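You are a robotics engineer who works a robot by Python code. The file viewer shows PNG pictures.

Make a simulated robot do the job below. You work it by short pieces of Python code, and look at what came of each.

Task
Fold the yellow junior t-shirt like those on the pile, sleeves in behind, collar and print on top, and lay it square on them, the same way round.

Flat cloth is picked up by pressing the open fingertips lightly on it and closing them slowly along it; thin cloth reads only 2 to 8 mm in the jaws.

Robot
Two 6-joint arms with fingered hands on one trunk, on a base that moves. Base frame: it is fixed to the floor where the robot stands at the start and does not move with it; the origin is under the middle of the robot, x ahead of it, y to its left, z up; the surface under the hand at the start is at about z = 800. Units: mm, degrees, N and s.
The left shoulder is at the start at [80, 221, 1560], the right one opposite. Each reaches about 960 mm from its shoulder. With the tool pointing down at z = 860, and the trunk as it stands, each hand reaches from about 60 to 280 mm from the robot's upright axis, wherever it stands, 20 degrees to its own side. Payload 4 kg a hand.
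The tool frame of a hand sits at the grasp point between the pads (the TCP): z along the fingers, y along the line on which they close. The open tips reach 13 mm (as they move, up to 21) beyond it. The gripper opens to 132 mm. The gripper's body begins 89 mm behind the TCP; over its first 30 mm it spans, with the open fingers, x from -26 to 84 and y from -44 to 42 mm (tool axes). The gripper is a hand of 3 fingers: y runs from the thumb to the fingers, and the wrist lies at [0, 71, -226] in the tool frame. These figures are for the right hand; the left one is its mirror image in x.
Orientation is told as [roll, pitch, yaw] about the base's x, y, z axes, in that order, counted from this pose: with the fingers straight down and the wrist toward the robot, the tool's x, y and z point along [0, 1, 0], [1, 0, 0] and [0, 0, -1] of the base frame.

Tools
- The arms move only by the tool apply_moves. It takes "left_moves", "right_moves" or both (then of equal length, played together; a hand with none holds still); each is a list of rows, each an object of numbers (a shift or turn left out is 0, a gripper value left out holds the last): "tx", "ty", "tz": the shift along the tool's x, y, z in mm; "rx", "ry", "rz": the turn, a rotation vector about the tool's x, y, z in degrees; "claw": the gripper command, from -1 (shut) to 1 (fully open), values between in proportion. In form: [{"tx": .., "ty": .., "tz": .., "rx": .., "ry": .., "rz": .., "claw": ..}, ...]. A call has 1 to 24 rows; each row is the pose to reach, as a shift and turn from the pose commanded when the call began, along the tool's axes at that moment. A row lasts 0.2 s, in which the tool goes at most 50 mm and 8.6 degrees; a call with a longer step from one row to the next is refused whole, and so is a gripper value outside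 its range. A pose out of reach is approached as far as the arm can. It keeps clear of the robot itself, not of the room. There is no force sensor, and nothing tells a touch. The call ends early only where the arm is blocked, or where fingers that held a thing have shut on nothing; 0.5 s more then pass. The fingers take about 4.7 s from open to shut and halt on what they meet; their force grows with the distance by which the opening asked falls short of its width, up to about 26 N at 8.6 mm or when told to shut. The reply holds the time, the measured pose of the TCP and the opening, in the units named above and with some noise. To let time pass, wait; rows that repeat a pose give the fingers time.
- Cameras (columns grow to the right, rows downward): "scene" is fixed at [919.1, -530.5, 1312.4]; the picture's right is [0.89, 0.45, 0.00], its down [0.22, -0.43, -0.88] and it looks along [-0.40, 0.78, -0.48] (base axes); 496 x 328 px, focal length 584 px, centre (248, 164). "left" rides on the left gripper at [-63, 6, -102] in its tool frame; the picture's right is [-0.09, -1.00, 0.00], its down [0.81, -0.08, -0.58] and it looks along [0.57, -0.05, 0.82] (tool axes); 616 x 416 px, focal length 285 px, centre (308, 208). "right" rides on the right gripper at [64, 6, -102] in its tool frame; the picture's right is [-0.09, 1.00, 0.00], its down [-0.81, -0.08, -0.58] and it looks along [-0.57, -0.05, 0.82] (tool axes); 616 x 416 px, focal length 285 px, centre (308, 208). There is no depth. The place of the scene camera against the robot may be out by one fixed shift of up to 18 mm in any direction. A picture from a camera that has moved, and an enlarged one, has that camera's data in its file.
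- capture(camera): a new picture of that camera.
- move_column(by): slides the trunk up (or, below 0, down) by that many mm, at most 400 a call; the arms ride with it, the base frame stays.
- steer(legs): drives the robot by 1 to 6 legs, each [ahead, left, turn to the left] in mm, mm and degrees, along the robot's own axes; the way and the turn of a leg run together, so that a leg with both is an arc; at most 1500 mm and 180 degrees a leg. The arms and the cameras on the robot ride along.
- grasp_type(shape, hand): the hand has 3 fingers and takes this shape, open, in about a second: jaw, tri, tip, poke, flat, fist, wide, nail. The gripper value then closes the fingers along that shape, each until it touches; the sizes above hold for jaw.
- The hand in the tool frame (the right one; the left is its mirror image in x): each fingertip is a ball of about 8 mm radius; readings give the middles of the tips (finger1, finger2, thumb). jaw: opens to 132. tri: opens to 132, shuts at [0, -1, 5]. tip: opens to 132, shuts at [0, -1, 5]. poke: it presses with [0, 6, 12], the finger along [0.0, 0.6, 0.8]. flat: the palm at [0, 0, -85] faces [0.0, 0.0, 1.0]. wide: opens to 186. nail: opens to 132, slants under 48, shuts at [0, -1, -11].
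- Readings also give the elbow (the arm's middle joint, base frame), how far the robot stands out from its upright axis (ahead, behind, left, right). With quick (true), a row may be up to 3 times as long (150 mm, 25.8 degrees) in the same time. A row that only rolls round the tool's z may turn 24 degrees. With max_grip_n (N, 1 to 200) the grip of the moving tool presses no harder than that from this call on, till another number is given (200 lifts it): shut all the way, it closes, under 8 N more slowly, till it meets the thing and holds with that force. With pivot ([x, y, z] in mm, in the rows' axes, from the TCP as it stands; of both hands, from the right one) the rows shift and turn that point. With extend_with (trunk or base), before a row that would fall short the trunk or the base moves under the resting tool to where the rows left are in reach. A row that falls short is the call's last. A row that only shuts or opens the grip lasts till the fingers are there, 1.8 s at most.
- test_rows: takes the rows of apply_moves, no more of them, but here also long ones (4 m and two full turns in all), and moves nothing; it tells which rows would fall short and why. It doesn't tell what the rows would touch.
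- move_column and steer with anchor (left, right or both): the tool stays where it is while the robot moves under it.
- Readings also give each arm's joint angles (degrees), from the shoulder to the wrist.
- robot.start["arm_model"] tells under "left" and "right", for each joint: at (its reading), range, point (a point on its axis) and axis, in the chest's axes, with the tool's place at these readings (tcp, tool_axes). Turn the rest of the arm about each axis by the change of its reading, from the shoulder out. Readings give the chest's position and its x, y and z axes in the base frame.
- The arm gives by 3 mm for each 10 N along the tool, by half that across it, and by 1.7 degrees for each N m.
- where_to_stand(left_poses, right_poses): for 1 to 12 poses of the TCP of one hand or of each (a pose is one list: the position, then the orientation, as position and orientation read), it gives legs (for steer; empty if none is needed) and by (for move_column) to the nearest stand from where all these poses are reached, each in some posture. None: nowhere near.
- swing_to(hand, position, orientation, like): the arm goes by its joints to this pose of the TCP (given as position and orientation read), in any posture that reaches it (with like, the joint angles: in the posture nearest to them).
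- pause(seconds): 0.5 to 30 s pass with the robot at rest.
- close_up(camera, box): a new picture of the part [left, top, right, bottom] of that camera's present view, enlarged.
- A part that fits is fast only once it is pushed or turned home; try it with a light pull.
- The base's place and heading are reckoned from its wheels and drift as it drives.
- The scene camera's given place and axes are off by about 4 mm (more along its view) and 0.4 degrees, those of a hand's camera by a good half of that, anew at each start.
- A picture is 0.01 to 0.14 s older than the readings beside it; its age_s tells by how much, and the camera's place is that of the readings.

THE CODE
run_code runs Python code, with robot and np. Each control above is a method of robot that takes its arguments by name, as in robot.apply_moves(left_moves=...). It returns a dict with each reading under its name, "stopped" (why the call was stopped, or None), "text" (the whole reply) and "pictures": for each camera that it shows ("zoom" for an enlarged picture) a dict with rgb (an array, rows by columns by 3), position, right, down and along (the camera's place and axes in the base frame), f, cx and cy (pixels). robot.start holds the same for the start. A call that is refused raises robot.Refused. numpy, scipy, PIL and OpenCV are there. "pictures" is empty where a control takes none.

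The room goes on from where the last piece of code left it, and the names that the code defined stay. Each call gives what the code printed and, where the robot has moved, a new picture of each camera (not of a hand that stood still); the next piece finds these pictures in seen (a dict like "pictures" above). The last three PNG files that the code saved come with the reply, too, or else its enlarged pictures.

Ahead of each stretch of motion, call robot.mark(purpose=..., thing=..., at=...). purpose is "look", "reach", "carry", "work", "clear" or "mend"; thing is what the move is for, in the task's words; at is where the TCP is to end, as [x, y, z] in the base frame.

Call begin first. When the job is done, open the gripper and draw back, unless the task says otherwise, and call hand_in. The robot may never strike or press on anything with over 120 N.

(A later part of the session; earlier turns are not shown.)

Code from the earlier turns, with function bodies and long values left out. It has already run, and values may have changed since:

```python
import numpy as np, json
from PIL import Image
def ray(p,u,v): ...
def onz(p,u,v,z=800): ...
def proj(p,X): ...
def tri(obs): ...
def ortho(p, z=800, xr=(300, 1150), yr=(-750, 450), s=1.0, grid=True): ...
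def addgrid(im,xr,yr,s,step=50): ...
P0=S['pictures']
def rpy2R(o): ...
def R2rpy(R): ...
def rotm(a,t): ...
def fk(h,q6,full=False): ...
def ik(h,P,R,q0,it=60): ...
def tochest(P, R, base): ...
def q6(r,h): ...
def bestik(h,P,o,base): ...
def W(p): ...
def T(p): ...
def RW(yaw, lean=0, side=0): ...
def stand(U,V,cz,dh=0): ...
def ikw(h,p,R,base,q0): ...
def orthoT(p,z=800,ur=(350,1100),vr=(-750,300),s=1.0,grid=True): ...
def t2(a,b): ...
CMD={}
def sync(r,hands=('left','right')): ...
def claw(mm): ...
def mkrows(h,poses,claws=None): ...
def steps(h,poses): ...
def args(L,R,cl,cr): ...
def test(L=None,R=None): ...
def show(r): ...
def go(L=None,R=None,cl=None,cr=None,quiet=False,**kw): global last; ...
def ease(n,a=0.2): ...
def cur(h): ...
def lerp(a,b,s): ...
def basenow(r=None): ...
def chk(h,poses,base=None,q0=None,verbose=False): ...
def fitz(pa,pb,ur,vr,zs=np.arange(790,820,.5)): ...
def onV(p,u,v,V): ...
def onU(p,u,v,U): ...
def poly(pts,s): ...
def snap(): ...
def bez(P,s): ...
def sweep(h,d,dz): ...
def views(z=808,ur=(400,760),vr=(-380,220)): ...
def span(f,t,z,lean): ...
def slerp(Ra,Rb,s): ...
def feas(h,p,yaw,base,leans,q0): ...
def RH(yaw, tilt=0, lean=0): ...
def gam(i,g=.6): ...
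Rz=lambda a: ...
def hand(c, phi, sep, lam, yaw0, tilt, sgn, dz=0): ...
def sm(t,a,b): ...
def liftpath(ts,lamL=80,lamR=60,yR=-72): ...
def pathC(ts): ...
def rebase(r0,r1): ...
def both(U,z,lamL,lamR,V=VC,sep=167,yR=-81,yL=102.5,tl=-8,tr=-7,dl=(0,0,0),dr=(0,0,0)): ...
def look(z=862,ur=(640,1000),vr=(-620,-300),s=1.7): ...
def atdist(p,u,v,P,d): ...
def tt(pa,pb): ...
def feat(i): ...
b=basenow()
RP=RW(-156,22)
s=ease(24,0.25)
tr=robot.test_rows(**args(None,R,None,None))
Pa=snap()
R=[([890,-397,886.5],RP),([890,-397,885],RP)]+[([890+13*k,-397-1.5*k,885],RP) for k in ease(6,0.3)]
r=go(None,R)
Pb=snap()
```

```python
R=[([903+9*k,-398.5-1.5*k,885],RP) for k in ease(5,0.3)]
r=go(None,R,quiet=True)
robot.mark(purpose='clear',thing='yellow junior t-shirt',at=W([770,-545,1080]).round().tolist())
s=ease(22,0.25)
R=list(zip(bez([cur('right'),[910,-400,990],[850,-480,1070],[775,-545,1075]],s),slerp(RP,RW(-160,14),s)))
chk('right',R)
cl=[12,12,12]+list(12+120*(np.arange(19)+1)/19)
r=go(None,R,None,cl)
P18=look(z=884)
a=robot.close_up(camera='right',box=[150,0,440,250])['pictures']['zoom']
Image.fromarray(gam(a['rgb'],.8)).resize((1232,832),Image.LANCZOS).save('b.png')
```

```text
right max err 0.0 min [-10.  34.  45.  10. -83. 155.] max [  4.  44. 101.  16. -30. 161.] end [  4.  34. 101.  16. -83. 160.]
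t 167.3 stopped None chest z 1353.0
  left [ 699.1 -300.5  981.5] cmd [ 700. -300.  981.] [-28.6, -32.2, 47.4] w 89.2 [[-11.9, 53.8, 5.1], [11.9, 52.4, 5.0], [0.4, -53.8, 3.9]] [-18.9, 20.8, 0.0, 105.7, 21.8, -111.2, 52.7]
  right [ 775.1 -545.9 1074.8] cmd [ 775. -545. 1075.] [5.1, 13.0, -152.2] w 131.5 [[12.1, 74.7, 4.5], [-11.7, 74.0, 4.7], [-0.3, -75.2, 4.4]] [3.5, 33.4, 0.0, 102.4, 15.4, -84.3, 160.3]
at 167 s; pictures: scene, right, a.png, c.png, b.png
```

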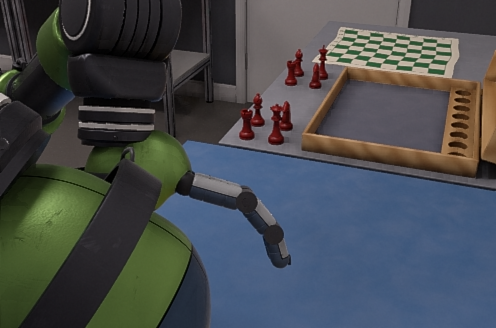

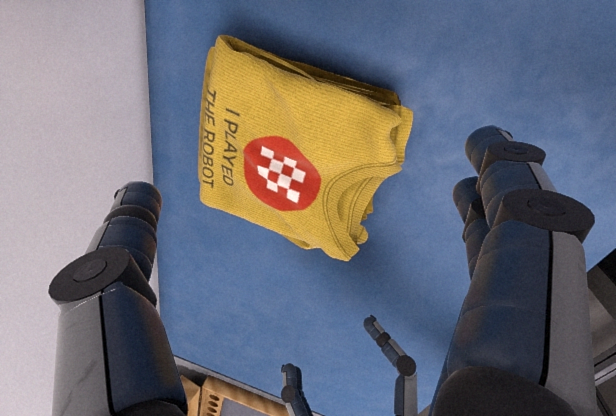

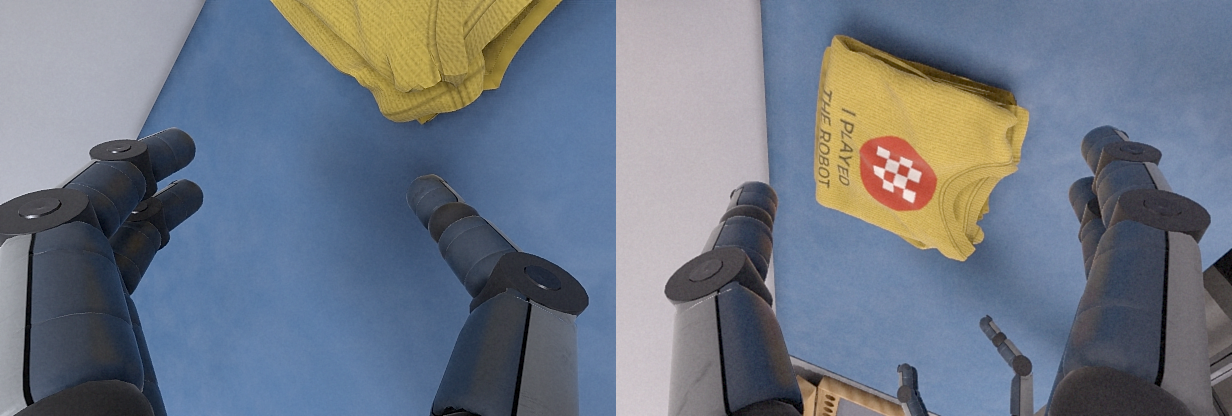

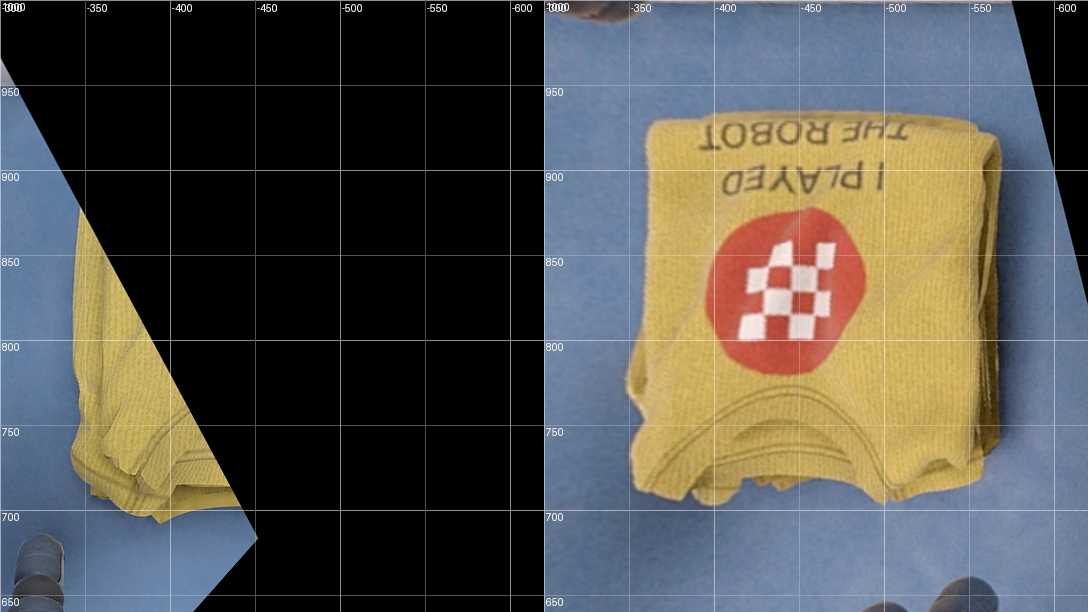

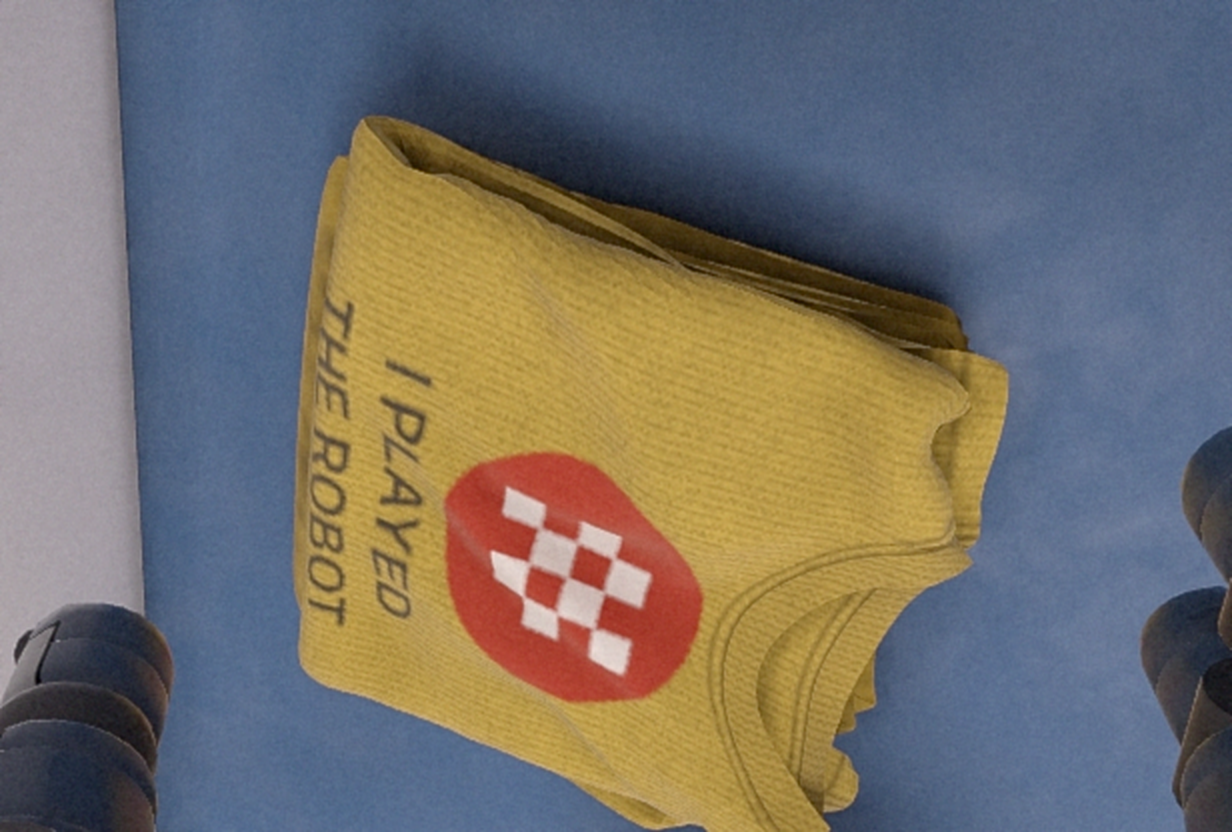

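```python
b=robot.close_up(camera='left',box=[260,0,560,160])['pictures']['zoom']
a=robot.close_up(camera='right',box=[280,140,420,280])['pictures']['zoom']
Image.fromarray(gam(b['rgb'],.85)).resize((1232,832),Image.LANCZOS).save('b.png')
Image.fromarray(gam(a['rgb'],.8)).resize((1232,832),Image.LANCZOS).save('a.png')
now=robot.capture(camera='scene')['pictures']['scene']['rgb']
Image.fromarray(np.hstack([P0['scene']['rgb'][20:180,210:496],now[20:180,210:496]])).resize((1144,320),Image.LANCZOS).save('c.png')
```

```text
at 167 s; pictures: b.png, a.png, c.png
```

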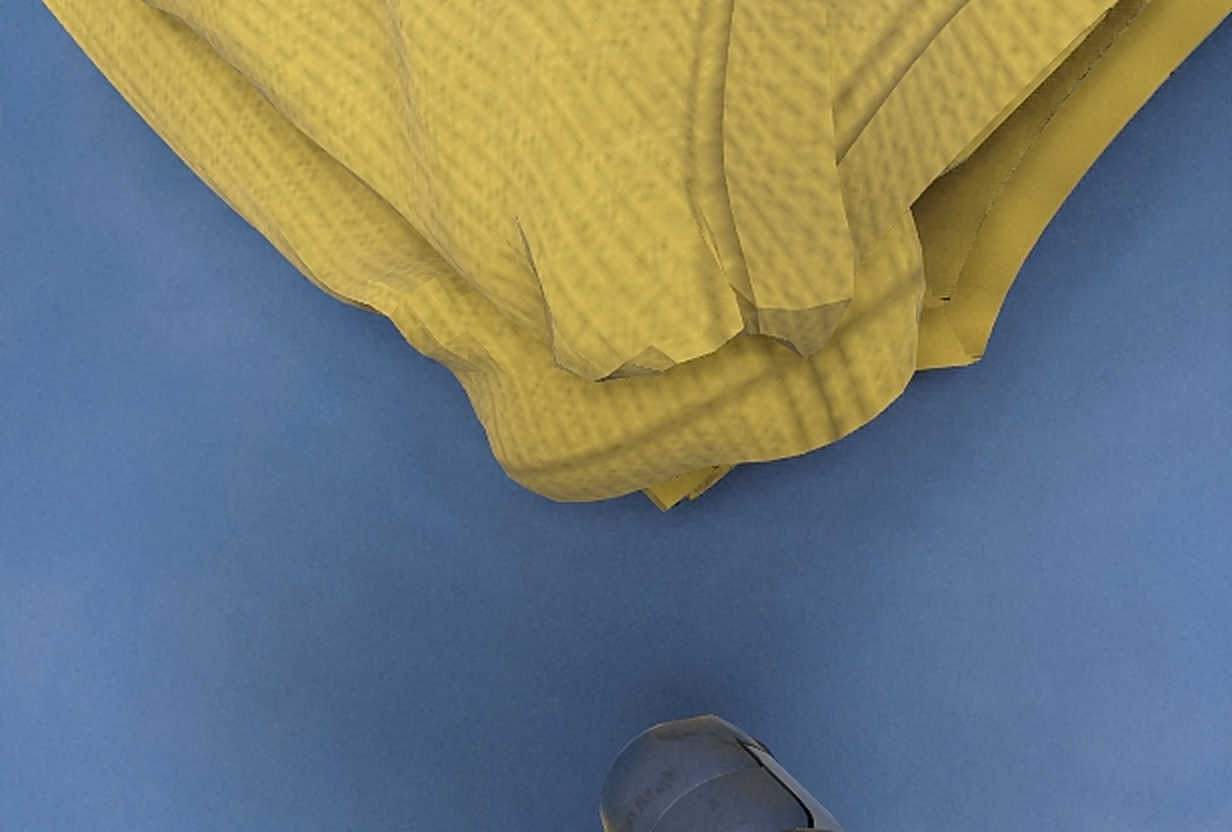

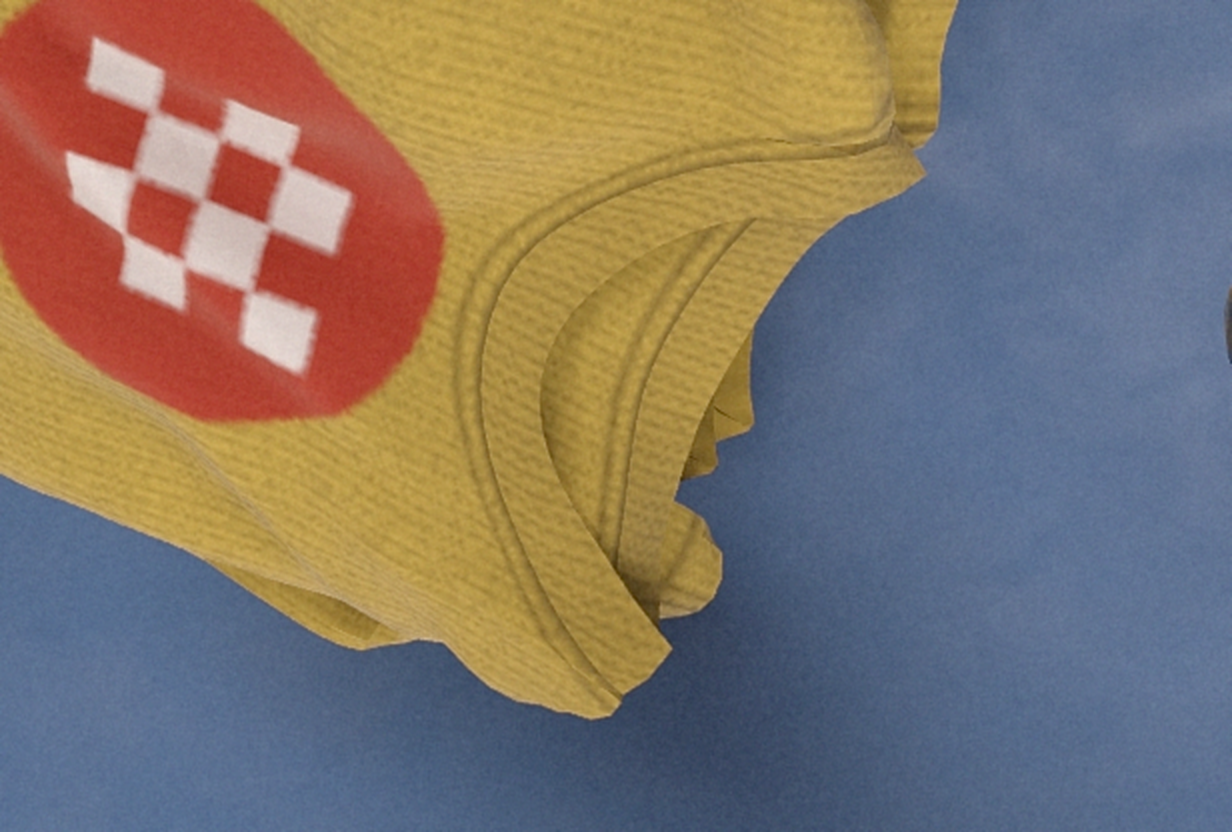

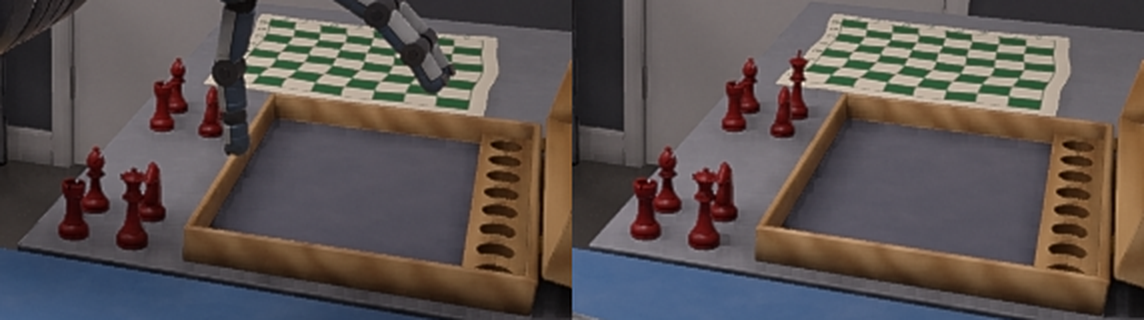

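```python
X,e=tri([(a,670/2,648/2),(b,850/2,300/2)]);print('left collar tip',T(X).round(0),e)
robot.mark(purpose='clear',thing='yellow junior t-shirt',at=W([680,-560,1120]).round().tolist())
s=ease(10,0.3)
L=list(zip(bez([cur('left'),[665,-245,1040]],s),slerp(CMD['left'][1],RW(38,62)@rotm([0,1,0],np.radians(-4)),s)))
R=list(zip(bez([cur('right'),[680,-560,1120]],s),slerp(CMD['right'][1],RW(-158,24),s)))
chk('left',L);chk('right',R);tr=robot.test_rows(**args(L,R,None,None));print(tr['text'])
if tr['text'].startswith('every row'):
    r=go(L,R,132,132)
    P19=look(z=884)
```

```text
left collar tip [ 709. -388.  895.] [0.21747489904255746, 0.21747489904231004]
left max err 0.0 min [ -19.    6.  104.   18. -110.   45.] max [-16.  21. 126.  21. -97.  52.] end [-16.   6. 126.  18. -97.  45.]
right max err 0.0 min [  4.  23. 101.  16. -89. 159.] max [  8.  34. 127.  20. -84. 160.] end [  8.  23. 127.  20. -89. 159.]
every row is in reach
left fingertips at the last pose, as now bent (base frame): [[714.0, -135.0, 1082.0], [705.0, -118.0, 1067.0], [677.0, -197.0, 1001.0]]
right fingertips at the last pose, as now bent (base frame): [[693.0, -517.0, 1089.0], [682.0, -496.0, 1086.0], [806.0, -436.0, 1144.0]]
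t 169.8 stopped None chest z 1353.0
  left [ 664.6 -245.2 1041.1] cmd [ 665. -245. 1040.] [-52.8, -43.8, 65.8] w 131.7 [[-11.9, 74.4, 4.7], [12.3, 73.8, 5.1], [0.2, -75.5, 3.2]] [-15.4, 5.4, 0.0, 127.8, 17.8, -97.5, 45.5]
  right [ 680.2 -559.8 1119.7] cmd [ 680. -560. 1120.] [9.7, 21.7, -149.3] w 131.5 [[12.1, 74.7, 4.5], [-11.7, 74.0, 4.7], [-0.3, -75.2, 4.4]] [6.9, 22.7, 0.0, 128.1, 19.6, -90.1, 159.1]
at 170 s; pictures: scene, right, left, a.png, c.png
```

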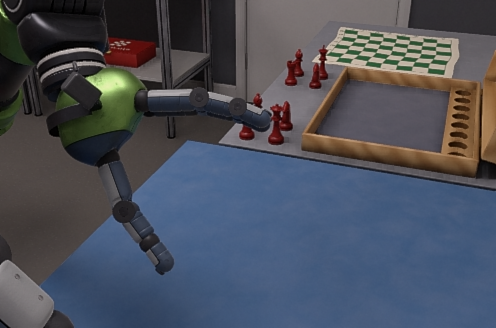

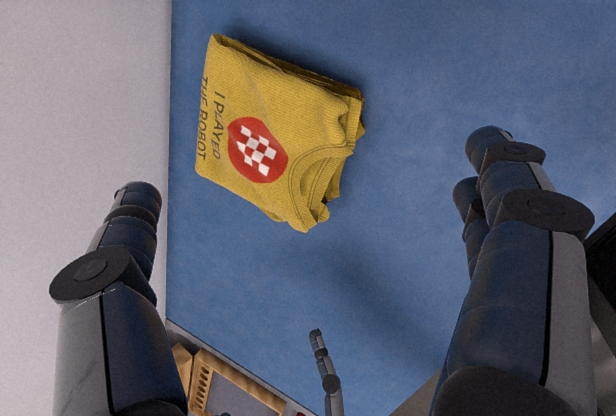

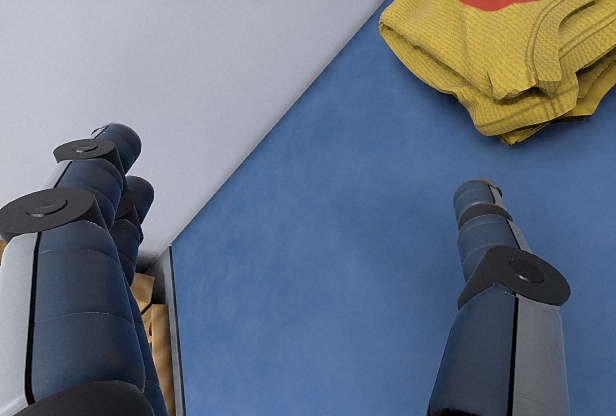

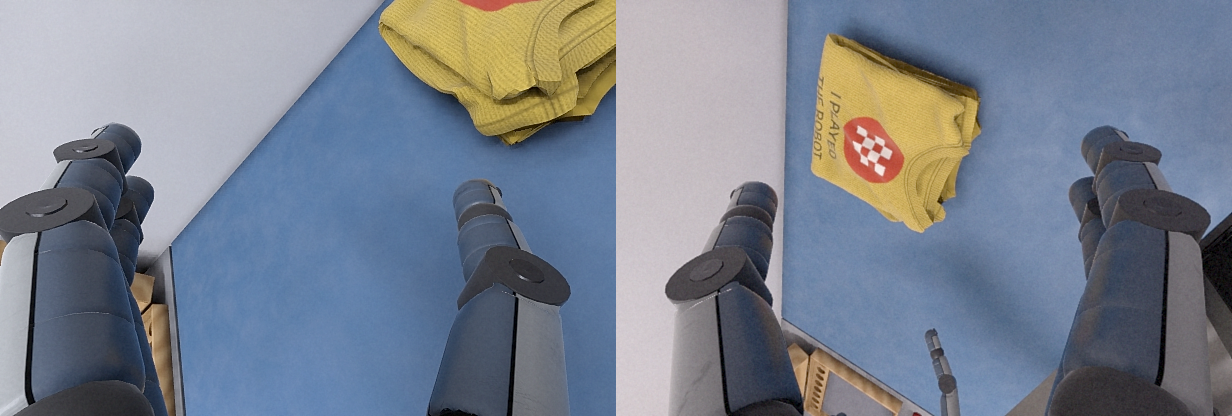

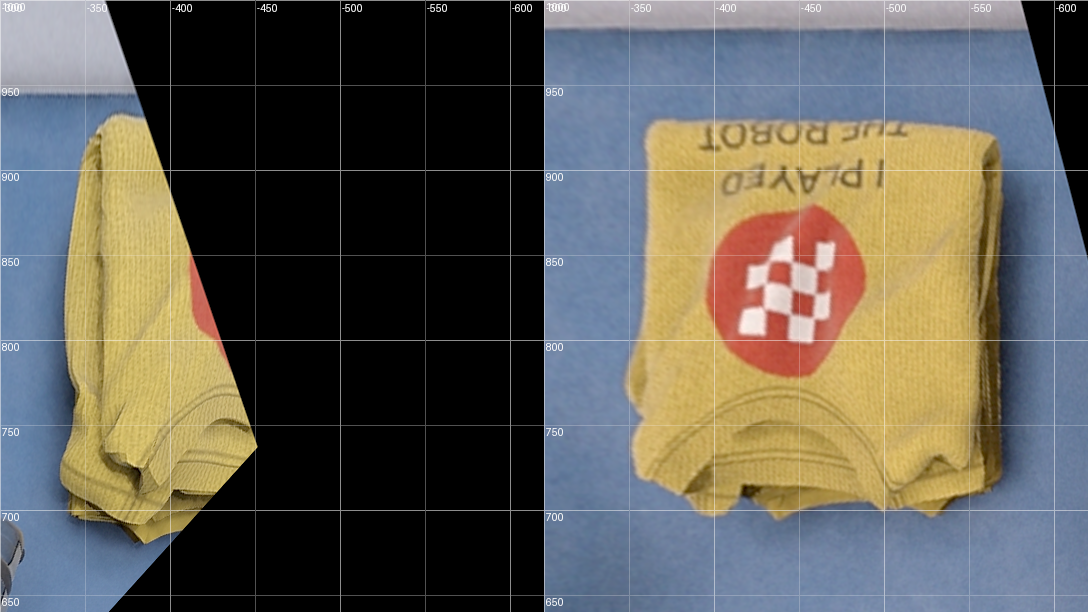

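Request:
hand_in()

```text
Handed in.
```

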